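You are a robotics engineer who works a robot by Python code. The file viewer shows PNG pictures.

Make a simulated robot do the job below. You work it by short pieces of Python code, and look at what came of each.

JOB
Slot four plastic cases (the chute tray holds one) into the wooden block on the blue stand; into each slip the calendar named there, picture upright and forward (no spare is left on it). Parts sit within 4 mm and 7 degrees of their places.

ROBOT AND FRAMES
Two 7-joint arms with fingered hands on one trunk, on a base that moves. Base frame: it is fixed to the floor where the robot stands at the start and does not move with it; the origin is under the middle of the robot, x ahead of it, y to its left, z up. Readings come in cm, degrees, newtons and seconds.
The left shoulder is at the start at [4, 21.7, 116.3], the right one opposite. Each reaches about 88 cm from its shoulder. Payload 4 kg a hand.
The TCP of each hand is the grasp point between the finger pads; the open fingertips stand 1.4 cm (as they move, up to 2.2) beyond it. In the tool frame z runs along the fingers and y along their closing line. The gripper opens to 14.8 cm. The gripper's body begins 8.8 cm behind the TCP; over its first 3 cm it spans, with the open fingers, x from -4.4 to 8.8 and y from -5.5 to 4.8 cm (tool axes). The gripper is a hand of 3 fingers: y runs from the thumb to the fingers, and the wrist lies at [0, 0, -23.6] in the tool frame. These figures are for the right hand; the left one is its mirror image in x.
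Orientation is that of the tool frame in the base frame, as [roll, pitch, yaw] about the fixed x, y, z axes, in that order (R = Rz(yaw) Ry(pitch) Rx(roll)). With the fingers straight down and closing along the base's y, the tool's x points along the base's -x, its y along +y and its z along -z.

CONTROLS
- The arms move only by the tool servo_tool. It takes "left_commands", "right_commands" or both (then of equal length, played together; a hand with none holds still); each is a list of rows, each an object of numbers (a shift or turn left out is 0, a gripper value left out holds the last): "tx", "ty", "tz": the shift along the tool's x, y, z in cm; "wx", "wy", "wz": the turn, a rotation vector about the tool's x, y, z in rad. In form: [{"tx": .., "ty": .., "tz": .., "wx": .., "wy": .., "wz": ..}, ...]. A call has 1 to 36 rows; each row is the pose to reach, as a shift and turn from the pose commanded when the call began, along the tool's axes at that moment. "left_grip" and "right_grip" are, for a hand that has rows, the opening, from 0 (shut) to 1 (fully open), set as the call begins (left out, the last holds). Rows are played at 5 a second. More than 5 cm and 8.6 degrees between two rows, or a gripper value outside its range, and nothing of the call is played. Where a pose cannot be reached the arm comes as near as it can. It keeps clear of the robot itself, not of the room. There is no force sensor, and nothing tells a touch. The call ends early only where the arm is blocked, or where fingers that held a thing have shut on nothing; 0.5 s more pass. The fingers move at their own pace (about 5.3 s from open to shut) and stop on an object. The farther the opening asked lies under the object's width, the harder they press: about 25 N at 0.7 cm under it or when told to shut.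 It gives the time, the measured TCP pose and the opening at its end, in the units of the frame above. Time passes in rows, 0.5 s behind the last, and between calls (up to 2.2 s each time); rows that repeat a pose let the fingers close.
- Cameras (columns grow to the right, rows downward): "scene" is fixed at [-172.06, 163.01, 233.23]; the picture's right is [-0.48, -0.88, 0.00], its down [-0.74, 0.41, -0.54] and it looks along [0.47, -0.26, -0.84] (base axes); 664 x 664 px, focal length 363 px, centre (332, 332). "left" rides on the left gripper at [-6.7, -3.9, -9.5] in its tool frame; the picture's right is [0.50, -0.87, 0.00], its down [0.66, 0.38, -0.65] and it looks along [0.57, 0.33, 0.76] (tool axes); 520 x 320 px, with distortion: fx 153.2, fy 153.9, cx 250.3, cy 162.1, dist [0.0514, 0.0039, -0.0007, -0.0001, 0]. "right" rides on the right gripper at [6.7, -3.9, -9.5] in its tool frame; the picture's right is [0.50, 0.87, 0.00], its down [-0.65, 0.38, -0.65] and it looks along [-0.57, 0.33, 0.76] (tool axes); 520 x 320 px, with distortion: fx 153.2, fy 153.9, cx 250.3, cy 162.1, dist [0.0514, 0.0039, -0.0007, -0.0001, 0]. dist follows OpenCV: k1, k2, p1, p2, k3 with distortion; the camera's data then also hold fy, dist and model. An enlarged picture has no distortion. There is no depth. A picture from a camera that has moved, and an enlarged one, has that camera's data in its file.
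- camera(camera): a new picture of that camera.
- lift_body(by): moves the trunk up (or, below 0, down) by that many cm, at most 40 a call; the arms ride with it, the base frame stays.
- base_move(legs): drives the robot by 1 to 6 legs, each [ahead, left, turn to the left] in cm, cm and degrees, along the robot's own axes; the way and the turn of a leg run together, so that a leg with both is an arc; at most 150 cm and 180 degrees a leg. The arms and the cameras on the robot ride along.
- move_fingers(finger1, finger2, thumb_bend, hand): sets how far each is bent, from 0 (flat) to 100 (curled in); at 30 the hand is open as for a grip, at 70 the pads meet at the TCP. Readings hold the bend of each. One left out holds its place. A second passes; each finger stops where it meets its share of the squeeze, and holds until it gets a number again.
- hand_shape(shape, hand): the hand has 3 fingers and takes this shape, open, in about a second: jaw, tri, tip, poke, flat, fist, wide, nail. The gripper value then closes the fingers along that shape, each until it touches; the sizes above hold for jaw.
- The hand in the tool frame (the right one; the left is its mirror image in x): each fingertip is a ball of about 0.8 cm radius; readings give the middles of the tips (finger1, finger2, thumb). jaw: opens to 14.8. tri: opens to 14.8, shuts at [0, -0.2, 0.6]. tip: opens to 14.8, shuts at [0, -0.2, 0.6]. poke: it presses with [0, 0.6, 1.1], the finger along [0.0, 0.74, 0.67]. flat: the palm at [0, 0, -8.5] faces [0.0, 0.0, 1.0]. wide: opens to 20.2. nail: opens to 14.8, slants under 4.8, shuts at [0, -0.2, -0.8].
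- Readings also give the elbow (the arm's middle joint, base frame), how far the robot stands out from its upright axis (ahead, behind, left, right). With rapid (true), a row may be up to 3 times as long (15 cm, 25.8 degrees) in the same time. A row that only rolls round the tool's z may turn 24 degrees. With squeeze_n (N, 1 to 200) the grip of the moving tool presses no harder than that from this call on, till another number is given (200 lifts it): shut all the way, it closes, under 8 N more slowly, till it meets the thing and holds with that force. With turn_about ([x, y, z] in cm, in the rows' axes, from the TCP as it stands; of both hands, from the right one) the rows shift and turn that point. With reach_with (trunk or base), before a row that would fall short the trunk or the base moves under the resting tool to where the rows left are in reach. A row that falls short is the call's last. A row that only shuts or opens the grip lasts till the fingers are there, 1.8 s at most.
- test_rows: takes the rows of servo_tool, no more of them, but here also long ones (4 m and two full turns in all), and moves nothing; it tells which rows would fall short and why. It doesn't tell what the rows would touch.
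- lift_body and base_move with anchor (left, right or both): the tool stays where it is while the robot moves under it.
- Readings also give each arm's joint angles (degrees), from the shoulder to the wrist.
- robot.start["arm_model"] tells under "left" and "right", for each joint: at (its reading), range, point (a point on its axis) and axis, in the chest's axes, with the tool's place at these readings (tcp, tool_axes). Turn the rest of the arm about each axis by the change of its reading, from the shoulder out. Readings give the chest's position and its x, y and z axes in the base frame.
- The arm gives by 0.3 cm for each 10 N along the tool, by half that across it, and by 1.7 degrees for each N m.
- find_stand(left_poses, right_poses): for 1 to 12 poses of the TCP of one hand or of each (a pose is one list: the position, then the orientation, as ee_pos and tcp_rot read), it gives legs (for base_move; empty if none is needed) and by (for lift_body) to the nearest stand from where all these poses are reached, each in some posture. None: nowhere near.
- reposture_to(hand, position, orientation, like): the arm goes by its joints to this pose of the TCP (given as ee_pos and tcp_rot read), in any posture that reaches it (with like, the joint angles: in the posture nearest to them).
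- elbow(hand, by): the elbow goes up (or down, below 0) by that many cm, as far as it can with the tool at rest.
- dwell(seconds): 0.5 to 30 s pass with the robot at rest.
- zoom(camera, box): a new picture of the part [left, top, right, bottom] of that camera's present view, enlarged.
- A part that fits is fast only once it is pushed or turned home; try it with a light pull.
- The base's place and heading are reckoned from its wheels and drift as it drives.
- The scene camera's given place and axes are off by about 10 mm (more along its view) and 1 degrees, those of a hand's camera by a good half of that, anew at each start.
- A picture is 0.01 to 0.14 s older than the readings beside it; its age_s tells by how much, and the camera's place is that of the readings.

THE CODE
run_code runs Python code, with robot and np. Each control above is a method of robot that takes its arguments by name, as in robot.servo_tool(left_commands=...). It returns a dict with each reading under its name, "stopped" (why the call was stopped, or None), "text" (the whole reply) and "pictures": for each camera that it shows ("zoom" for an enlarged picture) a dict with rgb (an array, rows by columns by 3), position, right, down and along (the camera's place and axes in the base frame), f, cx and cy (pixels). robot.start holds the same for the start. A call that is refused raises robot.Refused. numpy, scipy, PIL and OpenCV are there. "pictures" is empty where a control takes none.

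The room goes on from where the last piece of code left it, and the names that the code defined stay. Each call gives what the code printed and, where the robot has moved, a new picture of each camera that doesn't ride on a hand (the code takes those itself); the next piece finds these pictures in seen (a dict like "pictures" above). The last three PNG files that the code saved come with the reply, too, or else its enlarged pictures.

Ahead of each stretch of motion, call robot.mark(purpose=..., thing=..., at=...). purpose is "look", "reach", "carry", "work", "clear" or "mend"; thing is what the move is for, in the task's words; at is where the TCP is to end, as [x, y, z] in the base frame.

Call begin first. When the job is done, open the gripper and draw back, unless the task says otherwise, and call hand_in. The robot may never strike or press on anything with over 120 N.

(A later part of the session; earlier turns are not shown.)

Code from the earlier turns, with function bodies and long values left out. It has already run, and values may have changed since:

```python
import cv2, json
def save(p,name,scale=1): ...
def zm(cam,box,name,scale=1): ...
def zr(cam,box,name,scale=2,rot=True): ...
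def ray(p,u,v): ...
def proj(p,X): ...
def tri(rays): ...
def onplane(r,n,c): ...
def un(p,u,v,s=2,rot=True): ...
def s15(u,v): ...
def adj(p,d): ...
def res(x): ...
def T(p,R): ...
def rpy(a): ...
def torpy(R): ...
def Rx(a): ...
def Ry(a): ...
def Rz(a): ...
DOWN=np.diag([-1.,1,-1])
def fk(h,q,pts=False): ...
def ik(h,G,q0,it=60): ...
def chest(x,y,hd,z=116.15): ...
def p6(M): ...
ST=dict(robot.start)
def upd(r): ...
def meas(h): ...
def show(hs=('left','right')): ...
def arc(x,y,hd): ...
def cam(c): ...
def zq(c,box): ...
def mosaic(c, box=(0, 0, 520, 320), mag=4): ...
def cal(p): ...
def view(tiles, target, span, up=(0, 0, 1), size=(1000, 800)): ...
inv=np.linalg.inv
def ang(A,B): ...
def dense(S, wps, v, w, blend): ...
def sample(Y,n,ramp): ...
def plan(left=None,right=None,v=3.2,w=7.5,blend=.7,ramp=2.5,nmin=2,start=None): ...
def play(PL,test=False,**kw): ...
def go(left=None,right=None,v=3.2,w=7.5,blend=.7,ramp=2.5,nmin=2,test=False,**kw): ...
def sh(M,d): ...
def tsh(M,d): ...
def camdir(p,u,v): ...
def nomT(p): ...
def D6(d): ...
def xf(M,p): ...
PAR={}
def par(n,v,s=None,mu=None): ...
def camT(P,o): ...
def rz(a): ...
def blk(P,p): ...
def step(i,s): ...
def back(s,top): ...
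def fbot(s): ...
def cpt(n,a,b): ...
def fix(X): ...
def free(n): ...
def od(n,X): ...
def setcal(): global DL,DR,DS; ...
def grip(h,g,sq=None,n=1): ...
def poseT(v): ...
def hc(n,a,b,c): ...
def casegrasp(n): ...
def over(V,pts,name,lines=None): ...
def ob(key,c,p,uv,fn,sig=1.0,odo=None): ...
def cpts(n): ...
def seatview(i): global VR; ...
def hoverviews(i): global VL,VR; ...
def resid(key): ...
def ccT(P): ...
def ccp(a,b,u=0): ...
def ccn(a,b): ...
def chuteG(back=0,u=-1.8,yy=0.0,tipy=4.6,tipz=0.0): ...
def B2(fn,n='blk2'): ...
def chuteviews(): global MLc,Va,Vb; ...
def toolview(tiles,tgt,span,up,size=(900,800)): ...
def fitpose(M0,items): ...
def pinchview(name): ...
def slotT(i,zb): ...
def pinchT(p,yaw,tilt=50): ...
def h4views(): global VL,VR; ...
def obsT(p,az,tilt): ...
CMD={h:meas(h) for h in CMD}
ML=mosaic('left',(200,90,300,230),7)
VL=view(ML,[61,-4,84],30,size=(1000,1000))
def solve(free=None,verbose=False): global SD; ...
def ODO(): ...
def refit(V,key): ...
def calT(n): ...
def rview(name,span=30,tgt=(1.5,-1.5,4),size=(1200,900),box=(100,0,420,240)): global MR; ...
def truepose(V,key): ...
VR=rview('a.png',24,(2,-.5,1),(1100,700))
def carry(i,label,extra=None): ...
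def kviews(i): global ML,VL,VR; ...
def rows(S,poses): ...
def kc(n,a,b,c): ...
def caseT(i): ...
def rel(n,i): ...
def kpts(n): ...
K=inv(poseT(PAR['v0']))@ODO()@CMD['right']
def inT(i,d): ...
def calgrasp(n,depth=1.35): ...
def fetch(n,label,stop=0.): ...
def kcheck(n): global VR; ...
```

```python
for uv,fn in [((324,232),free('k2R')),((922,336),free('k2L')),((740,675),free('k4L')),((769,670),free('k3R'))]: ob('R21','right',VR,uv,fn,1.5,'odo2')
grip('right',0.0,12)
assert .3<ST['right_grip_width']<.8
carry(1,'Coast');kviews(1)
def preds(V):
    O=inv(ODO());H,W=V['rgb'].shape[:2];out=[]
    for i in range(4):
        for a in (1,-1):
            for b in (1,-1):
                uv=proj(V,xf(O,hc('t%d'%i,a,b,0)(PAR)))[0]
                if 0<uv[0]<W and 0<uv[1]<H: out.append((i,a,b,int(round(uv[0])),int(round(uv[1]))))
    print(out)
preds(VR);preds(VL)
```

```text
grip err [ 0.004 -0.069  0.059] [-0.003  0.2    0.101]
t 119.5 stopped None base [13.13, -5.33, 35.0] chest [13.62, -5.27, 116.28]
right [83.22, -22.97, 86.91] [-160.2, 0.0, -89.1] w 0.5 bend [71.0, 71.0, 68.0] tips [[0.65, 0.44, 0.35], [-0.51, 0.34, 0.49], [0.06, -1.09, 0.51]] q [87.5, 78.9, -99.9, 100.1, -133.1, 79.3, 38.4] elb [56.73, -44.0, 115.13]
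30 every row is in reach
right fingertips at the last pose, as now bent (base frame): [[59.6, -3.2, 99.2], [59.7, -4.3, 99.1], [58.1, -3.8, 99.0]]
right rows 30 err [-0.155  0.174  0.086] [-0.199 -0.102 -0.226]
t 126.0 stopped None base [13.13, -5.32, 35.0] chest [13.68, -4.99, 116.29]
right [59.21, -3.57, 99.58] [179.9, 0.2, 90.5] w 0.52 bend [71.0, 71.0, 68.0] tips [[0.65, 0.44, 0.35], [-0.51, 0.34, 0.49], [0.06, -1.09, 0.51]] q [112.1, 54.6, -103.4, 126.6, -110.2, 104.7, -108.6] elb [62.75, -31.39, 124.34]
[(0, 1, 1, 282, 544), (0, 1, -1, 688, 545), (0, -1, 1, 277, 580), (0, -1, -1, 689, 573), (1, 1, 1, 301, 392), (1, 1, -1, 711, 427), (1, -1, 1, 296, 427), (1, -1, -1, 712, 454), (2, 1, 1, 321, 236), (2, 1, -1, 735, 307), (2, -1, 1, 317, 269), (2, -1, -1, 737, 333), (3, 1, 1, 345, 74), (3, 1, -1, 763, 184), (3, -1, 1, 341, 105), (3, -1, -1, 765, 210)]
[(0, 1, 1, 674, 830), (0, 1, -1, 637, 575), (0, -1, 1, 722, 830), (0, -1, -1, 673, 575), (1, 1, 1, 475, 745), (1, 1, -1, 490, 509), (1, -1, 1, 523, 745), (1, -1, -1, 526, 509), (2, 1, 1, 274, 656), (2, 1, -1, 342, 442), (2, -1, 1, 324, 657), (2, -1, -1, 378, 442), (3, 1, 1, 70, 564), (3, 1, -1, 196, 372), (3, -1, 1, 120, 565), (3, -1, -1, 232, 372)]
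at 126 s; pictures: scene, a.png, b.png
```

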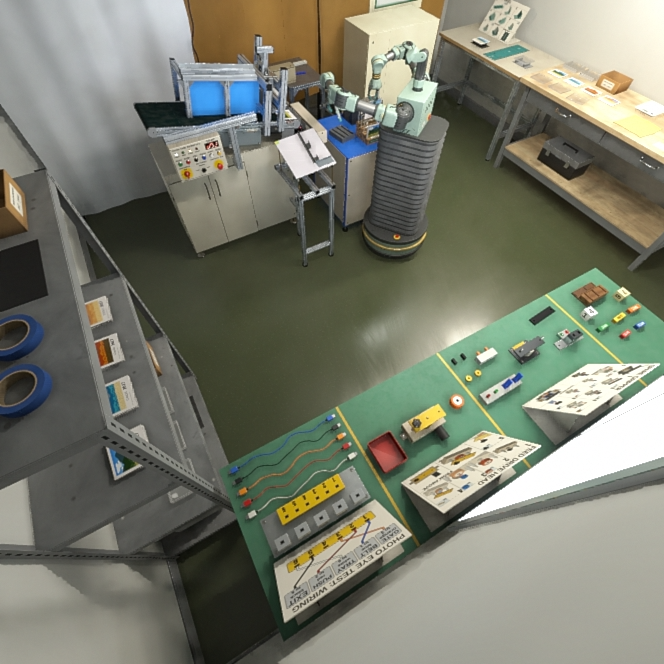

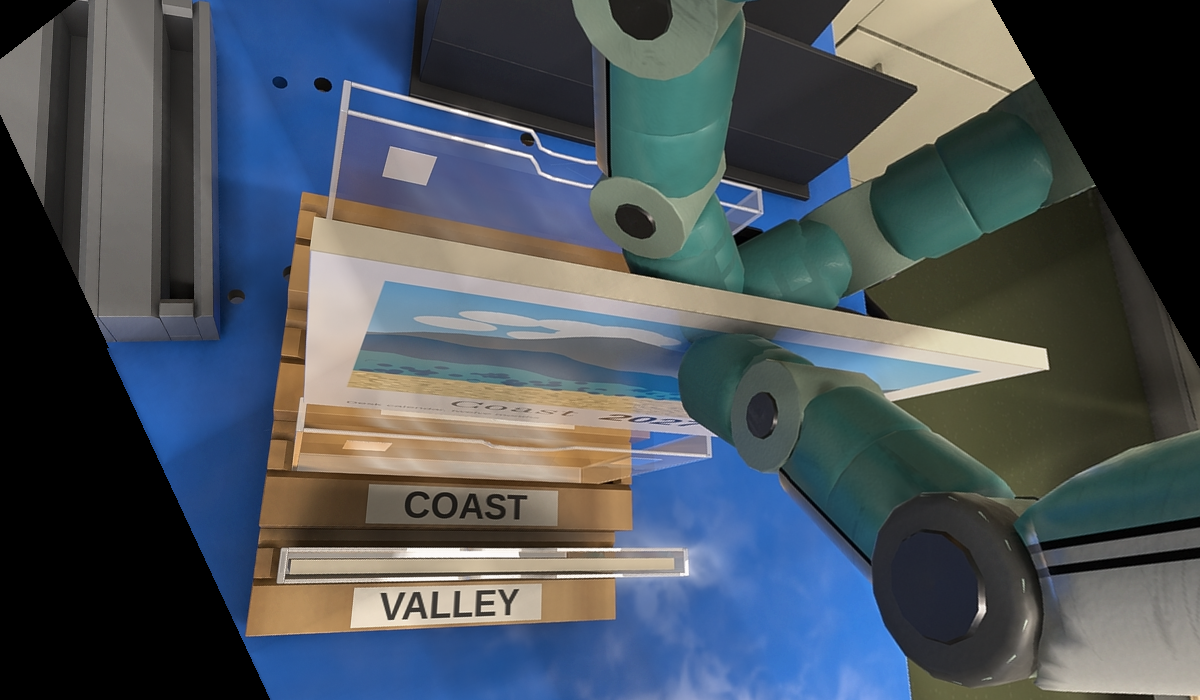

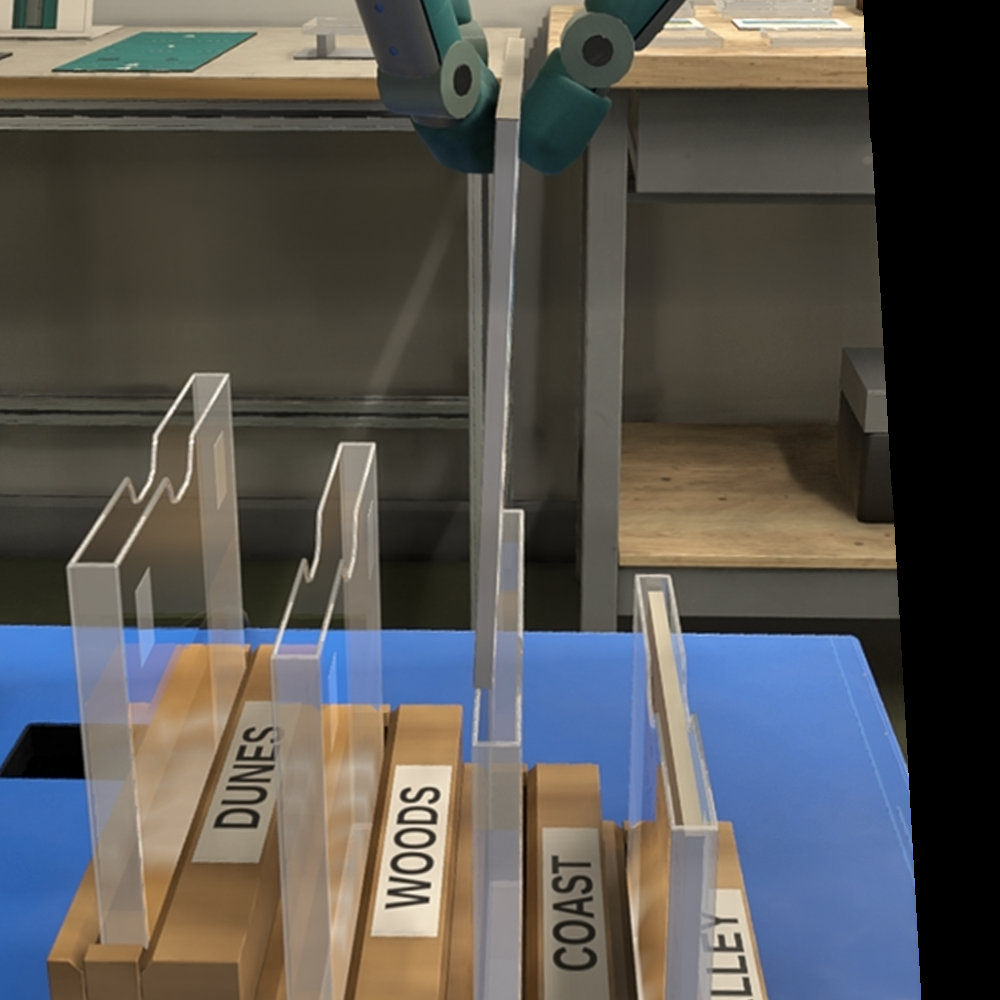

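```python
par('v1',[58.9,-4.2,100.4,0,0,.5])
for uv,fn in [((314,216),kc('v1',1,1,0)),((310,250),kc('v1',-1,1,0)),((1046,349),kc('v1',1,-1,0)),((1050,370),kc('v1',-1,-1,0)),((305,403),kc('v1',-1,1,1)),((301,398),hc('t1',1,1,0)),((296,432),hc('t1',-1,1,0)),((712,457),hc('t1',-1,-1,0)),((281,548),hc('t0',1,1,0)),((277,584),hc('t0',-1,1,0)),((688,548),hc('t0',1,-1,0)),((690,576),hc('t0',-1,-1,0)),((344,80),hc('t3',1,1,0)),((761,189),hc('t3',1,-1,0)),((763,214),hc('t3',-1,-1,0)),((246,636),B2(step(0,1))),((615,619),B2(step(0,-1))),((632,529),B2(step(1,-1))),((302,192),B2(back(1,1)))]: ob('R22','right',VR,uv,fn,1.,'odo2')
for uv,fn in [((496,119),kc('v1',1,1,0)),((519,119),kc('v1',-1,1,0)),((506,37),kc('v1',1,-1,0)),((523,38),kc('v1',-1,-1,0)),((475,688),kc('v1',1,1,1)),((494,689),kc('v1',-1,1,1)),((670,829),hc('t0',1,1,0)),((718,829),hc('t0',-1,1,0)),((635,574),hc('t0',1,-1,0)),((671,574),hc('t0',-1,-1,0)),((472,745),hc('t1',1,1,0)),((521,746),hc('t1',-1,1,0)),((524,509),hc('t1',-1,-1,0)),((271,657),hc('t2',1,1,0)),((320,657),hc('t2',-1,1,0)),((339,442),hc('t2',1,-1,0)),((376,442),hc('t2',-1,-1,0)),((67,566),hc('t3',1,1,0)),((118,566),hc('t3',-1,1,0)),((193,373),hc('t3',1,-1,0)),((230,373),hc('t3',-1,-1,0)),((238,963),B2(step(3,1))),((461,705),B2(step(2,-1))),((597,765),B2(step(1,-1))),((731,823),B2(step(0,-1)))]: ob('L22','left',VL,uv,fn,1.,'odo2')
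solve();e=max(resid('R22'),resid('L22'))
for k in ['kd','v1','t1']: print(k,PAR[k],SD[k].round(2))
rel('v1',1)
assert e<2.5
K=inv(poseT(PAR['v1']))@ODO()@CMD['right']
go(right=[(inT(1,-.9),.3),(inT(1,1.5),.7)],ramp=1.5,blend=.4);show(['right'])
kviews(1)
```

```text
R22 [1.2, 0.2, 0.8, 0.9, 1.6, 1.1, 0.6, 0.6, 0.5, 0.1, 0.4, 1.1, 0.6, 0.7, 0.6, 0.5, 0.5, 0.6, 0.1]
L22 [0.8, 0.7, 1.0, 0.7, 1.2, 0.6, 1.3, 1.4, 0.2, 0.6, 0.1, 0.4, 0.7, 0.4, 0.6, 0.6, 0.6, 0.3, 0.7, 0.3, 0.5, 0.5, 0.3, 0.6, 1.1]
kd [ 0.431 13.615 11.779] [0.01 0.03 0.02]
v1 [ 58.704  -3.773 100.437  -0.812  -2.327   0.295] [0.05 0.05 0.04 0.1  0.11 0.12]
t1 [58.95  -4.2   87.291 -0.036 -0.402  0.474] [0.05 0.04 0.03 0.07 0.8  0.1 ]
in case frame [[-0.253  7.236 13.048]
 [-0.3   -6.378 13.243]
 [ 0.255  7.067  1.281]
 [ 0.208 -6.547  1.475]]
right rows 8 err [-0.249  0.155  0.277] [0.07  0.232 0.017]
t 127.8 stopped None base [13.13, -5.32, 35.0] chest [13.69, -5.0, 116.29]
right [59.35, -4.0, 96.87] [-177.3, -0.9, 90.9] w 0.52 bend [71.0, 71.0, 68.0] tips [[0.65, 0.44, 0.35], [-0.51, 0.34, 0.49], [0.06, -1.09, 0.51]] q [108.1, 56.9, -104.1, 126.2, -110.5, 101.1, -109.9] elb [63.03, -32.11, 122.74]
at 128 s; pictures: scene, a.png, b.png
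```

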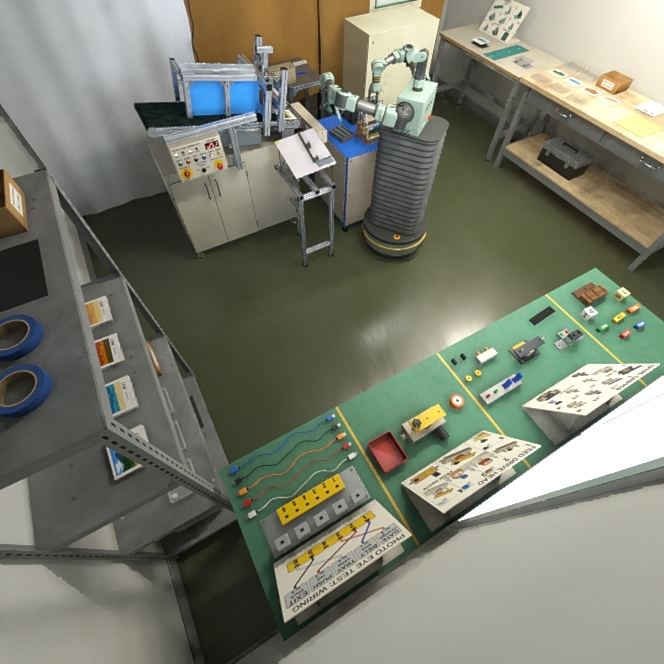

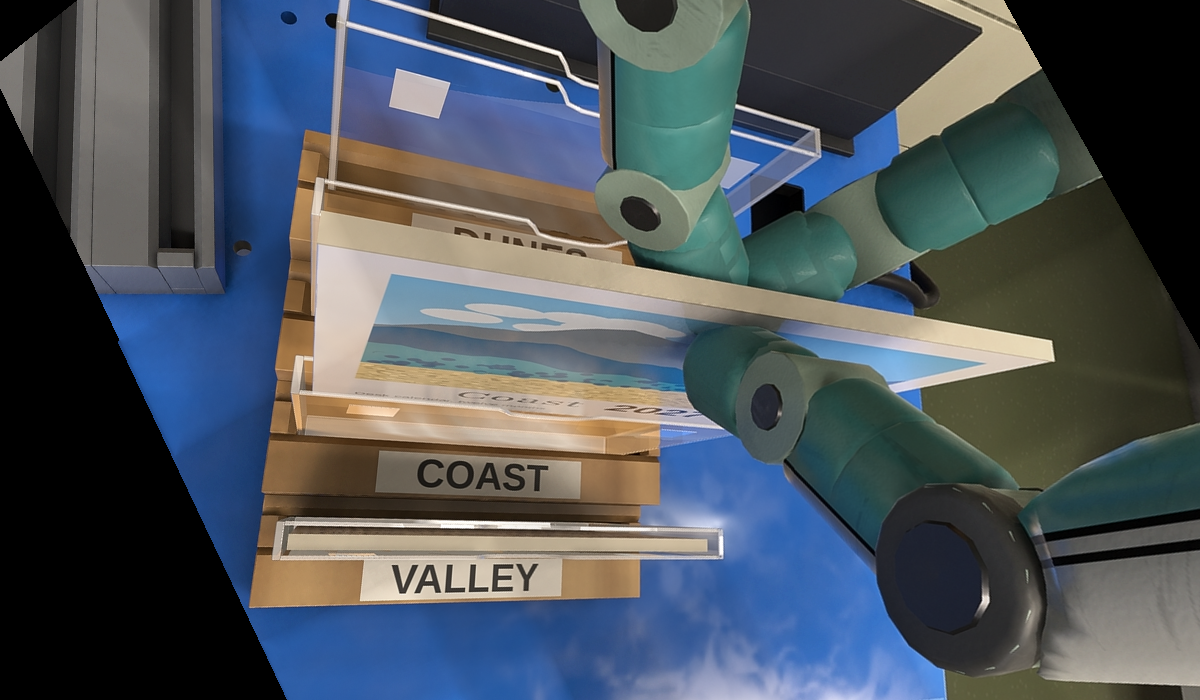

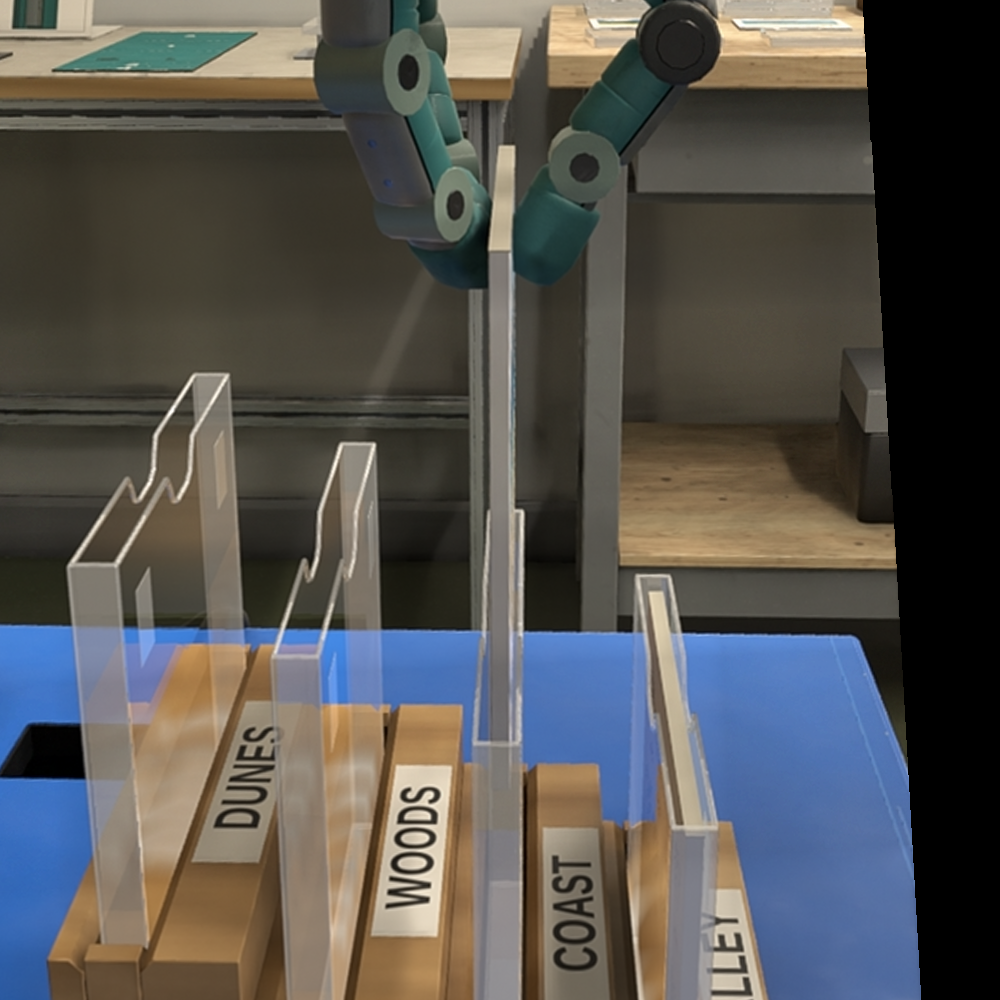

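```python
go(right=[(sh(inT(1,9.8),[0,.05,0]),1.5)],ramp=2);show(['right'])
robot.mark(purpose='clear',thing='Coast calendar',at=CMD['right'][:3,3].tolist())
grip('right',.19)
kviews(1)
solve();print([PAR[k] for k in ('k3L','k3R','k4L','k4R')])
```

```text
right rows 8 err [-0.168 -0.095  0.097] [0.069 0.232 0.117]
t 129.8 stopped None base [13.13, -5.33, 35.0] chest [13.68, -5.0, 116.29]
right [59.41, -4.2, 88.39] [-177.3, -0.9, 91.0] w 0.52 bend [71.0, 71.0, 68.0] tips [[0.65, 0.44, 0.35], [-0.51, 0.34, 0.49], [0.06, -1.09, 0.51]] q [97.0, 56.7, -107.4, 126.1, -119.0, 91.9, -104.8] elb [64.06, -31.77, 118.04]
grip err [-0.158 -0.135  0.057] [0.07  0.232 0.017]
t 131.0 stopped None base [13.13, -5.33, 35.0] chest [13.68, -5.01, 116.29]
right [59.42, -4.24, 88.35] [-177.3, -0.9, 90.9] w 2.78 bend [63.0, 63.0, 62.0] tips [[1.75, 1.1, 0.55], [-1.83, 1.08, 0.68], [-0.01, -2.19, 0.6]] q [96.9, 56.8, -107.4, 126.1, -119.1, 91.9, -104.8] elb [64.06, -31.77, 118.04]
[array([93.814, -1.72 , 83.821]), array([ 94.019, -15.339,  83.767]), array([ 94.036, -16.518,  83.777]), array([ 94.073, -30.007,  83.765])]
at 131 s; pictures: scene, a.png, b.png
```

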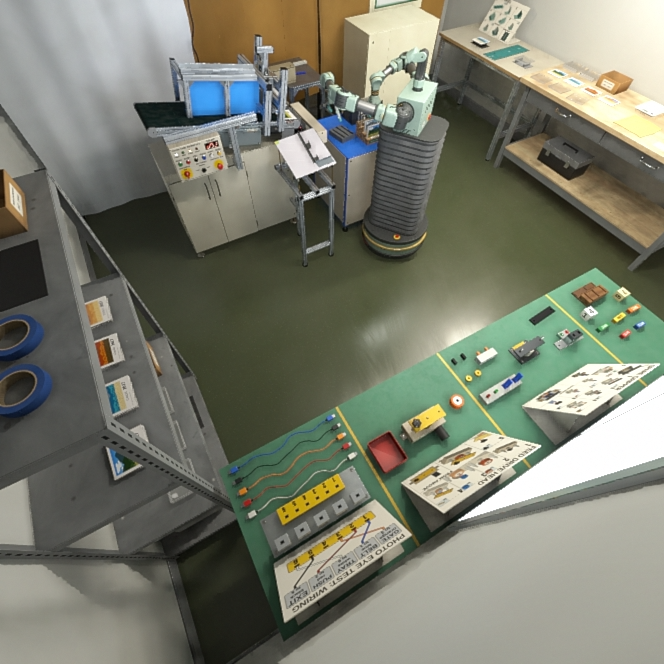

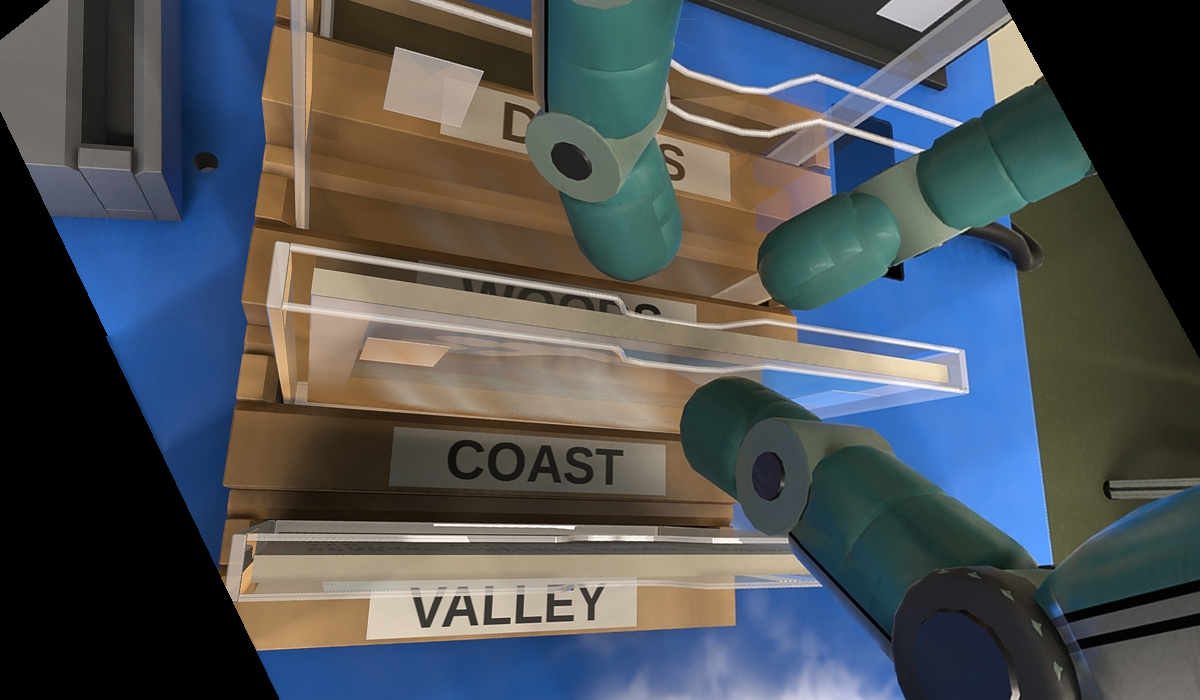

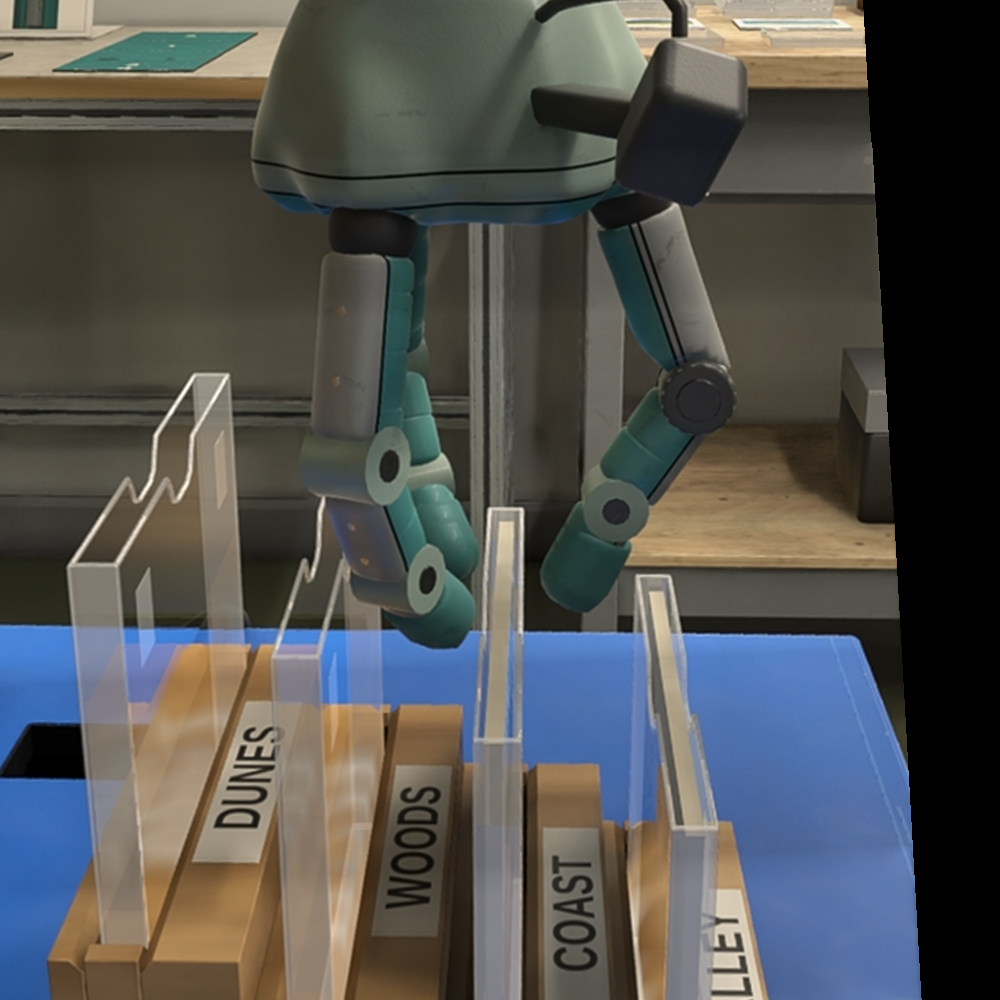

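```python
def fetch(n,label,stop=0.):
    S=CMD['right'];G=sh(inv(ODO())@calgrasp(n),[.1,0,-.13]);p=S[:3,3];g=tsh(G,[0,0,-6])[:3,3]
    W=[(T([p[0]-.2,p[1],p[2]+4.5],S[:3,:3]),2),T([p[0]+.5,p[1],max(97,p[2]+6.5)],Rz(255)@DOWN),T([(p[0]+g[0])/2,(p[1]+g[1])/2,98.5],Ry(-6)@Rz(175)@DOWN),T([g[0]-2,g[1]+.08*(p[1]-g[1]),g[2]+3.5],Ry(-18)@Rz(103)@DOWN),tsh(G,[0,0,-5]),(G,1.5)]
    PL=plan(right=W,v=3.6,w=8.1,ramp=2)
    r=play(PL,test=True);assert 'every row is in reach' in r['text']
    robot.mark(purpose='reach',thing=label,at=G[:3,3].tolist())
    play(PL);show(['right']);return G
G=fetch('k3','third calendar in the black rack');kcheck('k3')
```

```text
30 every row is in reach
right fingertips at the last pose, as now bent (base frame): [[93.2, -9.8, 82.1], [93.2, -6.2, 82.1], [96.3, -7.9, 83.3]]
right rows 30 err [-0.02   0.1    0.042] [-0.2   -0.004  0.002]
t 137.5 stopped None base [13.13, -5.33, 35.0] chest [13.75, -5.16, 116.17]
right [94.12, -7.82, 82.9] [-160.0, -0.2, -88.9] w 2.8 bend [63.0, 63.0, 62.0] tips [[1.89, 1.11, 0.6], [-1.91, 1.09, 0.62], [-0.01, -2.19, 0.6]] q [76.2, 47.1, -84.3, 59.0, -134.1, 80.0, 26.9] elb [64.51, -25.96, 110.05]
calendar in tool [ 0.101 -0.313 -0.91 ] [-179.813   -0.     -89.93 ]
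at 137 s; pictures: scene, a.png
```

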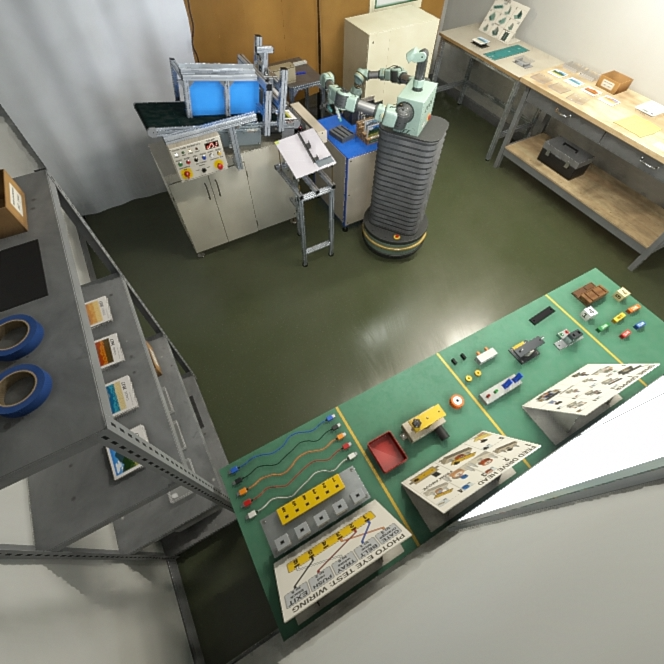

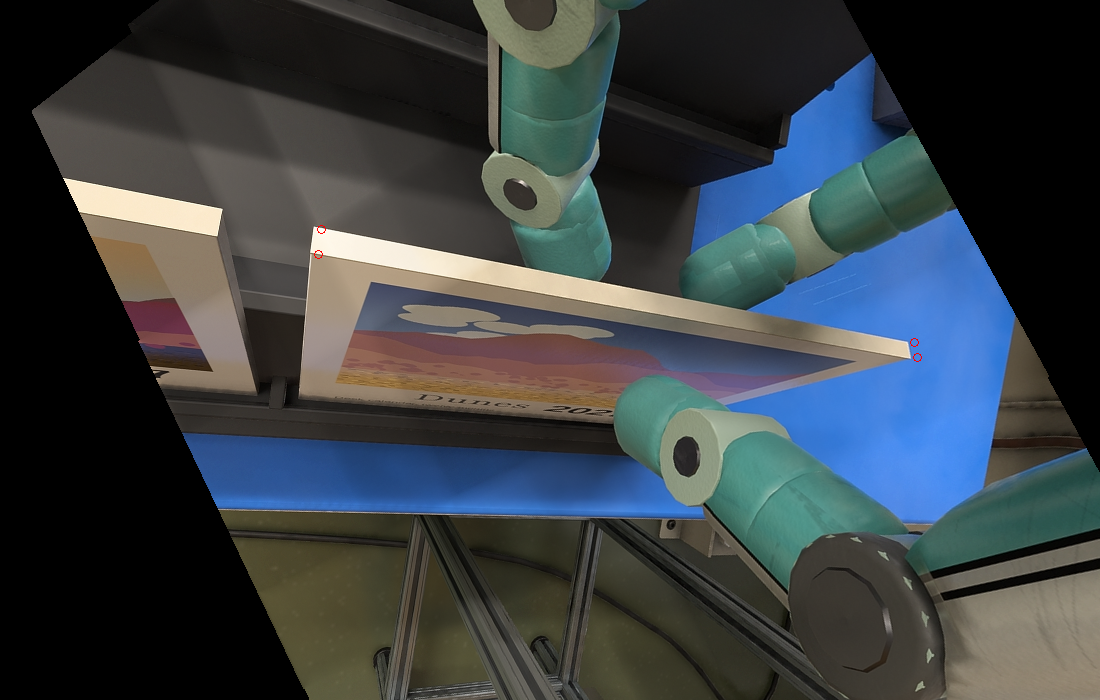

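```python
for uv,fn in [((313,227),free('k3R')),((909,342),free('k3L')),((222,208),free('k4L'))]: ob('R23','right',VR,uv,fn,1.5,'odo2')
def carry(i,label):
    S=CMD['right'];c=caseT(i)[:3,3];O=inv(ODO())
    H=O@T(c+[.6,-.1,11.1+1.1],Ry(1.6)@Rz(270.5)@DOWN)
    p=S[:3,3]
    W=[(tsh(S,[0,-.25,-3]),1.5),tsh(S,[0,-.7,-9]),T([p[0]-6.5,p[1],100],Ry(-9)@Rz(100)@DOWN),T([.42*p[0]+.58*c[0],.5*p[1]+.5*c[1],104.8+.4*i],Rz(170)@DOWN),O@T([c[0]+1.2,c[1]+.08*(p[1]-c[1]),102.9+1.0*i],Rz(255)@DOWN),H]
    PL=plan(right=W,v=3.6,w=8.1,ramp=2)
    r=play(PL,test=True);assert 'every row is in reach' in r['text']
    for M in PL['right'][-8:]: print(xf(ODO()@M,[[6.8,-.4,11],[-6.8,-.4,11]]).round(1).tolist())
    robot.mark(purpose='carry',thing='%s calendar into its case'%label,at=xf(O,c+[.4,0,1.0]).tolist())
    play(PL);show(['right'])
grip('right',0.0,12)
assert .3<ST['right_grip_width']<.8
carry(3,'Dunes')
def kviews(i):
    global VR,VL,ML
    VR=rview('a.png',22,(2,-.5,1.3),(1200,800))
    ML=mosaic('left',(205,110,320,255),7)
    VL=view(ML,caseT(i)[:3,3]+[-2.5,0,4],26,size=(1000,1000));save(VL,'b.png')
kviews(3);preds(VR);preds(VL)
```

```text
grip err [ 0.01   0.13  -0.008] [-0.3   -0.006  0.002]
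t 139.2 stopped None base [13.13, -5.33, 35.0] chest [13.76, -5.16, 116.17]
right [94.15, -7.79, 82.85] [-160.0, -0.3, -88.9] w 0.27 bend [70.0, 70.0, 69.0] tips [[0.65, 0.51, 0.63], [-0.61, 0.52, 0.48], [-0.02, -0.93, 0.61]] q [76.1, 47.1, -84.2, 59.0, -134.1, 80.0, 26.9] elb [64.4, -26.0, 109.9]
Traceback (most recent call last):
  File "code70", line 14, in <module>
    assert .3<ST['right_grip_width']<.8
           ^^^^^^^^^^^^^^^^^^^^^^^^^^^^
AssertionError
at 139 s; pictures: scene
```

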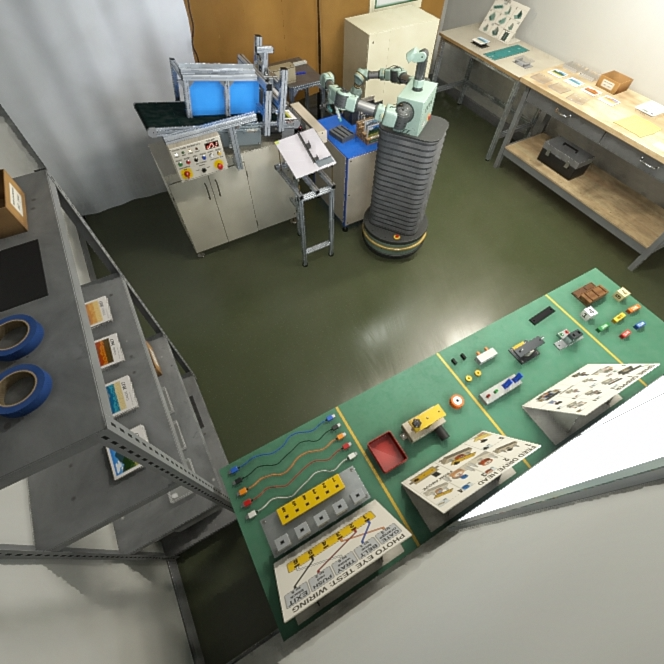

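```python
kcheck('k3')
MLk=mosaic('left',(290,110,380,210),7);save(view(MLk,[94,-8,84],18,size=(900,700)),'b.png')
```

```text
calendar in tool [ 0.133 -0.301 -0.967] [-179.719   -0.     -89.896]
at 139 s; pictures: a.png, b.png
```

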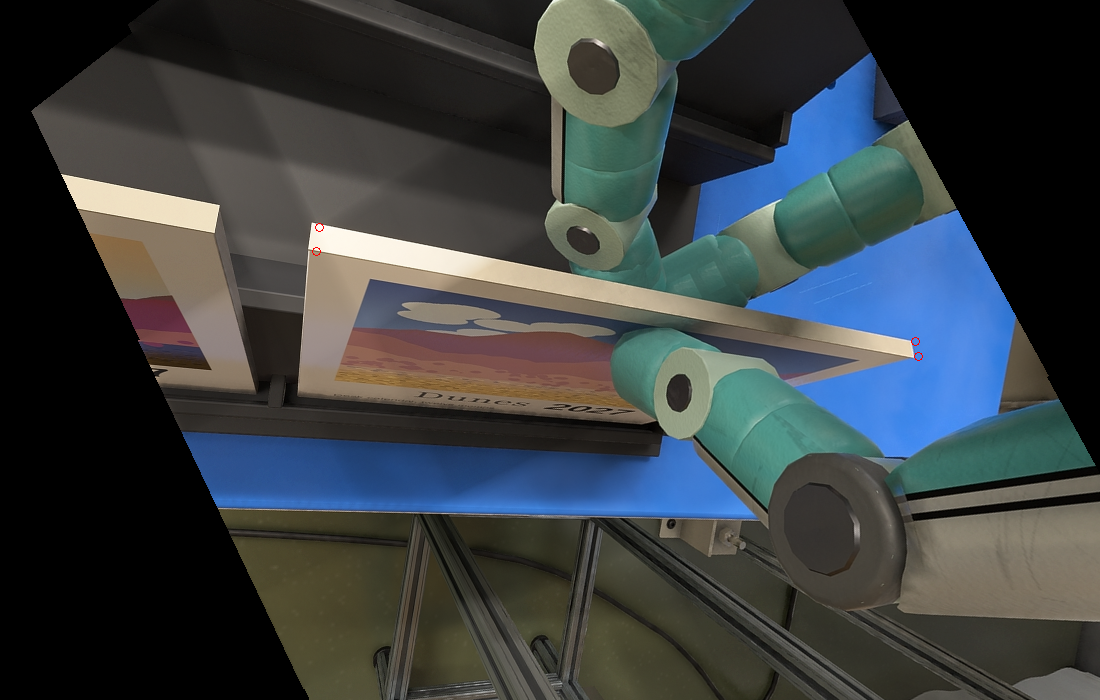

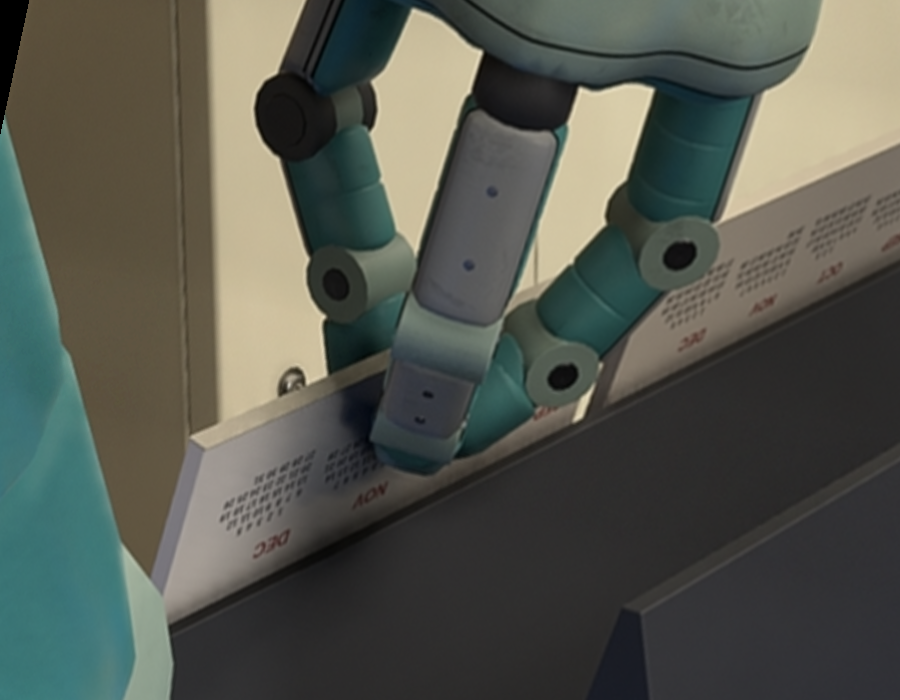

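```python
carry(3,'Dunes')
def kviews(i):
    global VR,VL,ML
    VR=rview('a.png',22,(2,-.5,1.3),(1200,800))
    ML=mosaic('left',(205,110,320,255),7)
    VL=view(ML,caseT(i)[:3,3]+[-2.5,0,4],26,size=(1000,1000));save(VL,'b.png')
kviews(3);preds(VR);preds(VL)
```

```text
30 every row is in reach
right fingertips at the last pose, as now bent (base frame): [[68.2, -3.2, 103.0], [68.2, -4.4, 103.1], [66.7, -3.8, 103.1]]
[[76.9, -0.4, 94.9], [67.0, -9.6, 94.9]]
[[75.3, 0.4, 94.9], [66.7, -10.1, 94.9]]
[[73.5, 1.1, 94.9], [66.5, -10.5, 94.9]]
[[71.7, 1.7, 94.9], [66.3, -10.8, 94.9]]
[[70.0, 2.1, 94.6], [66.4, -11.0, 94.6]]
[[68.5, 2.4, 93.7], [66.7, -11.1, 93.7]]
[[67.4, 2.5, 92.8], [67.0, -11.1, 92.8]]
[[67.0, 2.5, 92.5], [67.2, -11.1, 92.5]]
right rows 30 err [-0.265 -0.05   0.041] [-0.014 -0.    -0.035]
t 145.8 stopped None base [13.13, -5.33, 35.0] chest [13.72, -5.05, 116.18]
right [67.53, -3.86, 103.54] [-178.4, 0.0, 90.7] w 0.31 bend [71.0, 71.0, 69.0] tips [[0.52, 0.44, 0.53], [-0.6, 0.46, 0.53], [-0.01, -1.07, 0.58]] q [116.7, 54.3, -106.3, 106.7, -108.4, 111.1, -131.6] elb [62.52, -31.58, 126.01]
[(0, 1, -1, 632, 791), (1, 1, 1, 252, 709), (1, 1, -1, 654, 685), (1, -1, 1, 248, 745), (1, -1, -1, 654, 713), (2, 1, 1, 269, 572), (2, 1, -1, 678, 576), (2, -1, 1, 264, 608), (2, -1, -1, 679, 604), (3, 1, 1, 289, 428), (3, 1, -1, 706, 465), (3, -1, 1, 285, 463), (3, -1, -1, 706, 492)]
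[(0, 1, -1, 849, 774), (0, -1, -1, 885, 776), (1, 1, 1, 685, 932), (1, 1, -1, 707, 703), (1, -1, 1, 732, 936), (1, -1, -1, 742, 705), (2, 1, 1, 496, 834), (2, 1, -1, 569, 633), (2, -1, 1, 543, 837), (2, -1, -1, 603, 635), (3, 1, 1, 312, 737), (3, 1, -1, 437, 562), (3, -1, 1, 358, 739), (3, -1, -1, 470, 564)]
at 146 s; pictures: scene, a.png, b.png
```

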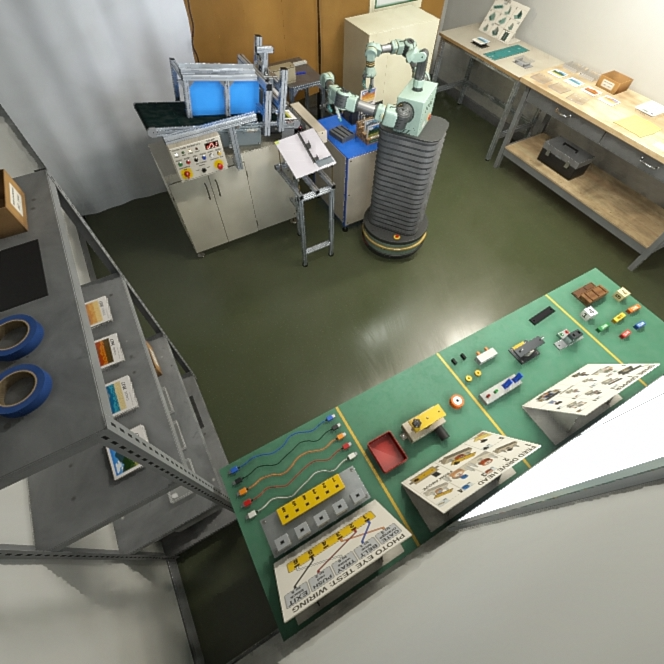

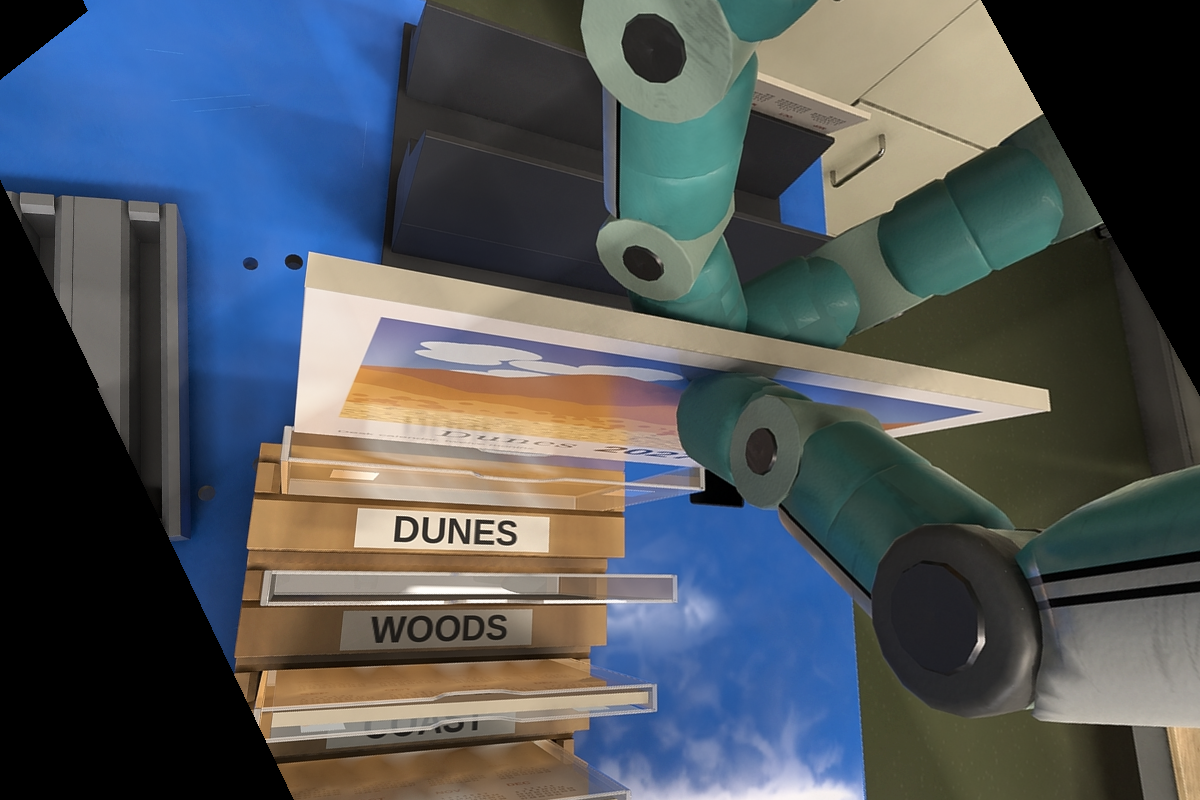

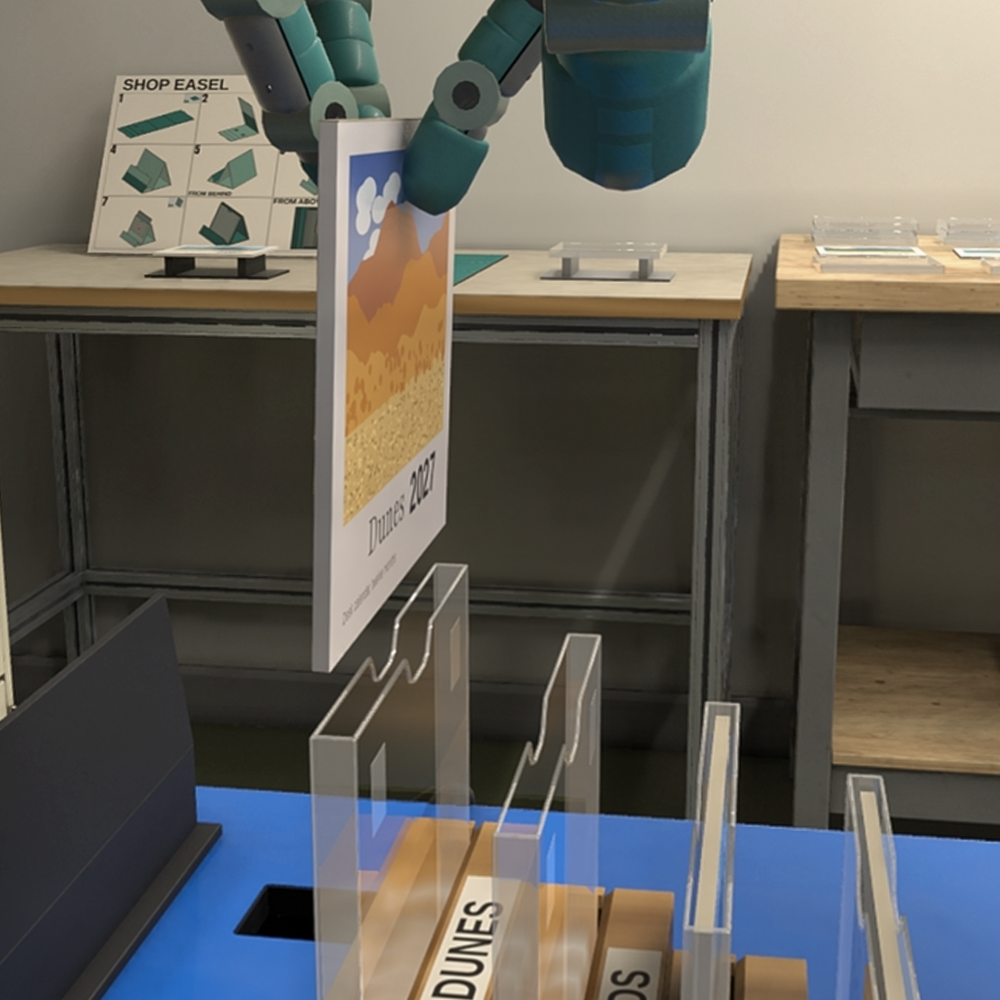

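```python
par('v3',[67.2,-4.2,104.4,0,0,.5]);par('u1c',PAR['t1'].copy())
for uv,fn in [((308,252),kc('v3',1,1,0)),((304,287),kc('v3',-1,1,0)),((1048,389),kc('v3',1,-1,0)),((1051,411),kc('v3',-1,-1,0)),((294,431),kc('v3',-1,1,1)),((285,426),hc('t3',1,1,0)),((280,461),hc('t3',-1,1,0)),((705,491),hc('t3',-1,-1,0)),((264,570),hc('t2',1,1,0)),((260,606),hc('t2',-1,1,0)),((677,575),hc('t2',1,-1,0)),((678,603),hc('t2',-1,-1,0)),((656,684),hc('u1c',1,-1,0)),((657,712),hc('u1c',-1,-1,0)),((246,549),B2(step(3,1))),((624,557),B2(step(3,-1))),((234,658),B2(step(2,1))),((606,645),B2(step(2,-1))),((261,444),B2(back(1,1))),((871,118),free('k4R'))]: ob('R24','right',VR,uv,fn,1.,'odo2')
for uv,fn in [((319,121),kc('v3',1,1,0)),((337,122),kc('v3',-1,1,0)),((312,670),kc('v3',1,1,1)),((330,673),kc('v3',-1,1,1)),((446,523),kc('v3',-1,-1,1)),((847,774),hc('t0',1,-1,0)),((883,776),hc('t0',-1,-1,0)),((683,930),hc('u1c',1,1,0)),((730,933),hc('u1c',-1,1,0)),((705,702),hc('u1c',1,-1,0)),((740,704),hc('u1c',-1,-1,0)),((493,836),hc('t2',1,1,0)),((540,838),hc('t2',-1,1,0)),((567,633),hc('t2',1,-1,0)),((601,635),hc('t2',-1,-1,0)),((309,738),hc('t3',1,1,0)),((355,740),hc('t3',-1,1,0)),((435,563),hc('t3',1,-1,0)),((467,565),hc('t3',-1,-1,0)),((673,893),B2(step(2,-1))),((806,961),B2(step(1,-1)))]: ob('L24','left',VL,uv,fn,1.,'odo2')
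solve();e=max(resid('R24'),resid('L24'))
for k in ['kd','v3','t3','t1','u1c']: print(k,PAR[k],SD[k].round(2))
rel('v3',3)
VRo,VLo=VR,VL
kviews(3)
def track(A,B,uvs,r=14,s=14):
    out=[]
    for u,v in uvs:
        a=A['rgb'][v-r:v+r+1,u-r:u+r+1];b=B['rgb'][v-r-s:v+r+s+1,u-r-s:u+r+s+1]
        m=cv2.matchTemplate(b,a,cv2.TM_CCOEFF_NORMED);j,i=np.unravel_index(m.argmax(),m.shape);out.append((int(i-s),int(j-s),round(float(m.max()),2)))
    print(out)
track(VRo,VR,[(308,252),(1048,389),(280,461),(264,570),(677,575),(624,557)]);track(VLo,VL,[(337,122),(330,673),(446,523),(355,740),(467,565)])
Mz=mosaic('right',(240,10,320,90),7);Vz=view(Mz,kc('v3',0,1,1)(PAR),6,up=(1,0,0),size=(700,600))
over(refit(Vz,'R24'),kpts('v3')+cpts('t3')[::2],'a.png');import os;os.remove('b.png')
```

```text
R24 [0.4, 0.7, 0.6, 0.2, 1.1, 0.2, 0.2, 0.4, 1.2, 0.7, 0.1, 0.5, 0.3, 0.3, 1.2, 0.5, 0.8, 0.4, 0.8, 1.1]
L24 [1.2, 1.3, 1.2, 0.4, 0.5, 0.6, 0.4, 0.2, 0.2, 0.3, 0.3, 1.0, 0.3, 0.3, 0.2, 0.6, 0.5, 0.6, 1.0, 0.3, 0.7]
kd [ 0.429 13.614 11.776] [0.01 0.03 0.02]
v3 [ 67.06   -4.163 104.482   0.176  -2.21    0.468] [0.05 0.05 0.05 0.12 0.12 0.12]
t3 [67.223 -4.215 91.293 -0.035 -0.151  0.506] [0.05 0.04 0.03 0.07 0.73 0.09]
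t1 [58.959 -4.209 87.289 -0.042 -0.378  0.498] [0.05 0.04 0.03 0.07 0.8  0.09]
u1c [58.964 -4.368 87.285  0.029  0.4    0.555] [0.05 0.07 0.04 0.13 1.56 0.14]
in case frame [[-0.017  6.86  13.21 ]
 [-0.026 -6.754 13.17 ]
 [ 0.312  6.894  1.439]
 [ 0.303 -6.719  1.398]]
[(0, 0, 0.99), (0, 0, 0.99), (0, 0, 0.97), (0, 0, 0.98), (0, 0, 0.99), (0, 0, 1.0)]
[(0, 0, 1.0), (0, 0, 1.0), (0, 0, 1.0), (0, 0, 1.0), (0, 0, 1.0)]
at 146 s; pictures: a.png
```

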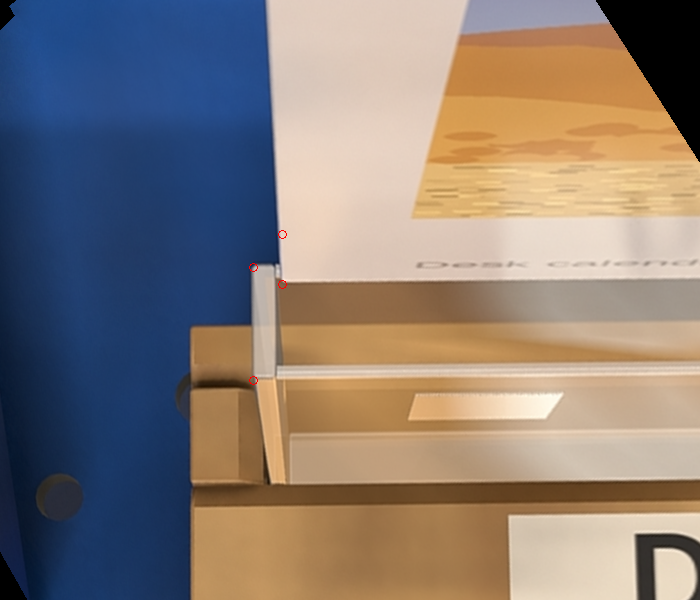

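```python
K=inv(poseT(PAR['v3']))@ODO()@CMD['right']
go(right=[(inT(3,-1.0),.25),(inT(3,1.5),.7)],ramp=1.5,blend=.4);show(['right'])
kviews(3)
```

```text
right rows 7 err [-0.161 -0.015  0.585] [ 0.255 -0.097 -0.173]
t 147.8 stopped None base [13.13, -5.32, 35.0] chest [13.49, -5.12, 116.14]
right [67.66, -3.88, 101.15] [-176.9, -0.1, 90.6] w 0.33 bend [71.0, 71.0, 69.0] tips [[0.53, 0.58, 0.49], [-0.58, 0.53, 0.45], [-0.01, -1.07, 0.58]] q [113.3, 54.7, -106.4, 106.4, -108.4, 108.5, -131.0] elb [63.03, -31.37, 124.67]
at 148 s; pictures: scene, a.png, b.png
```

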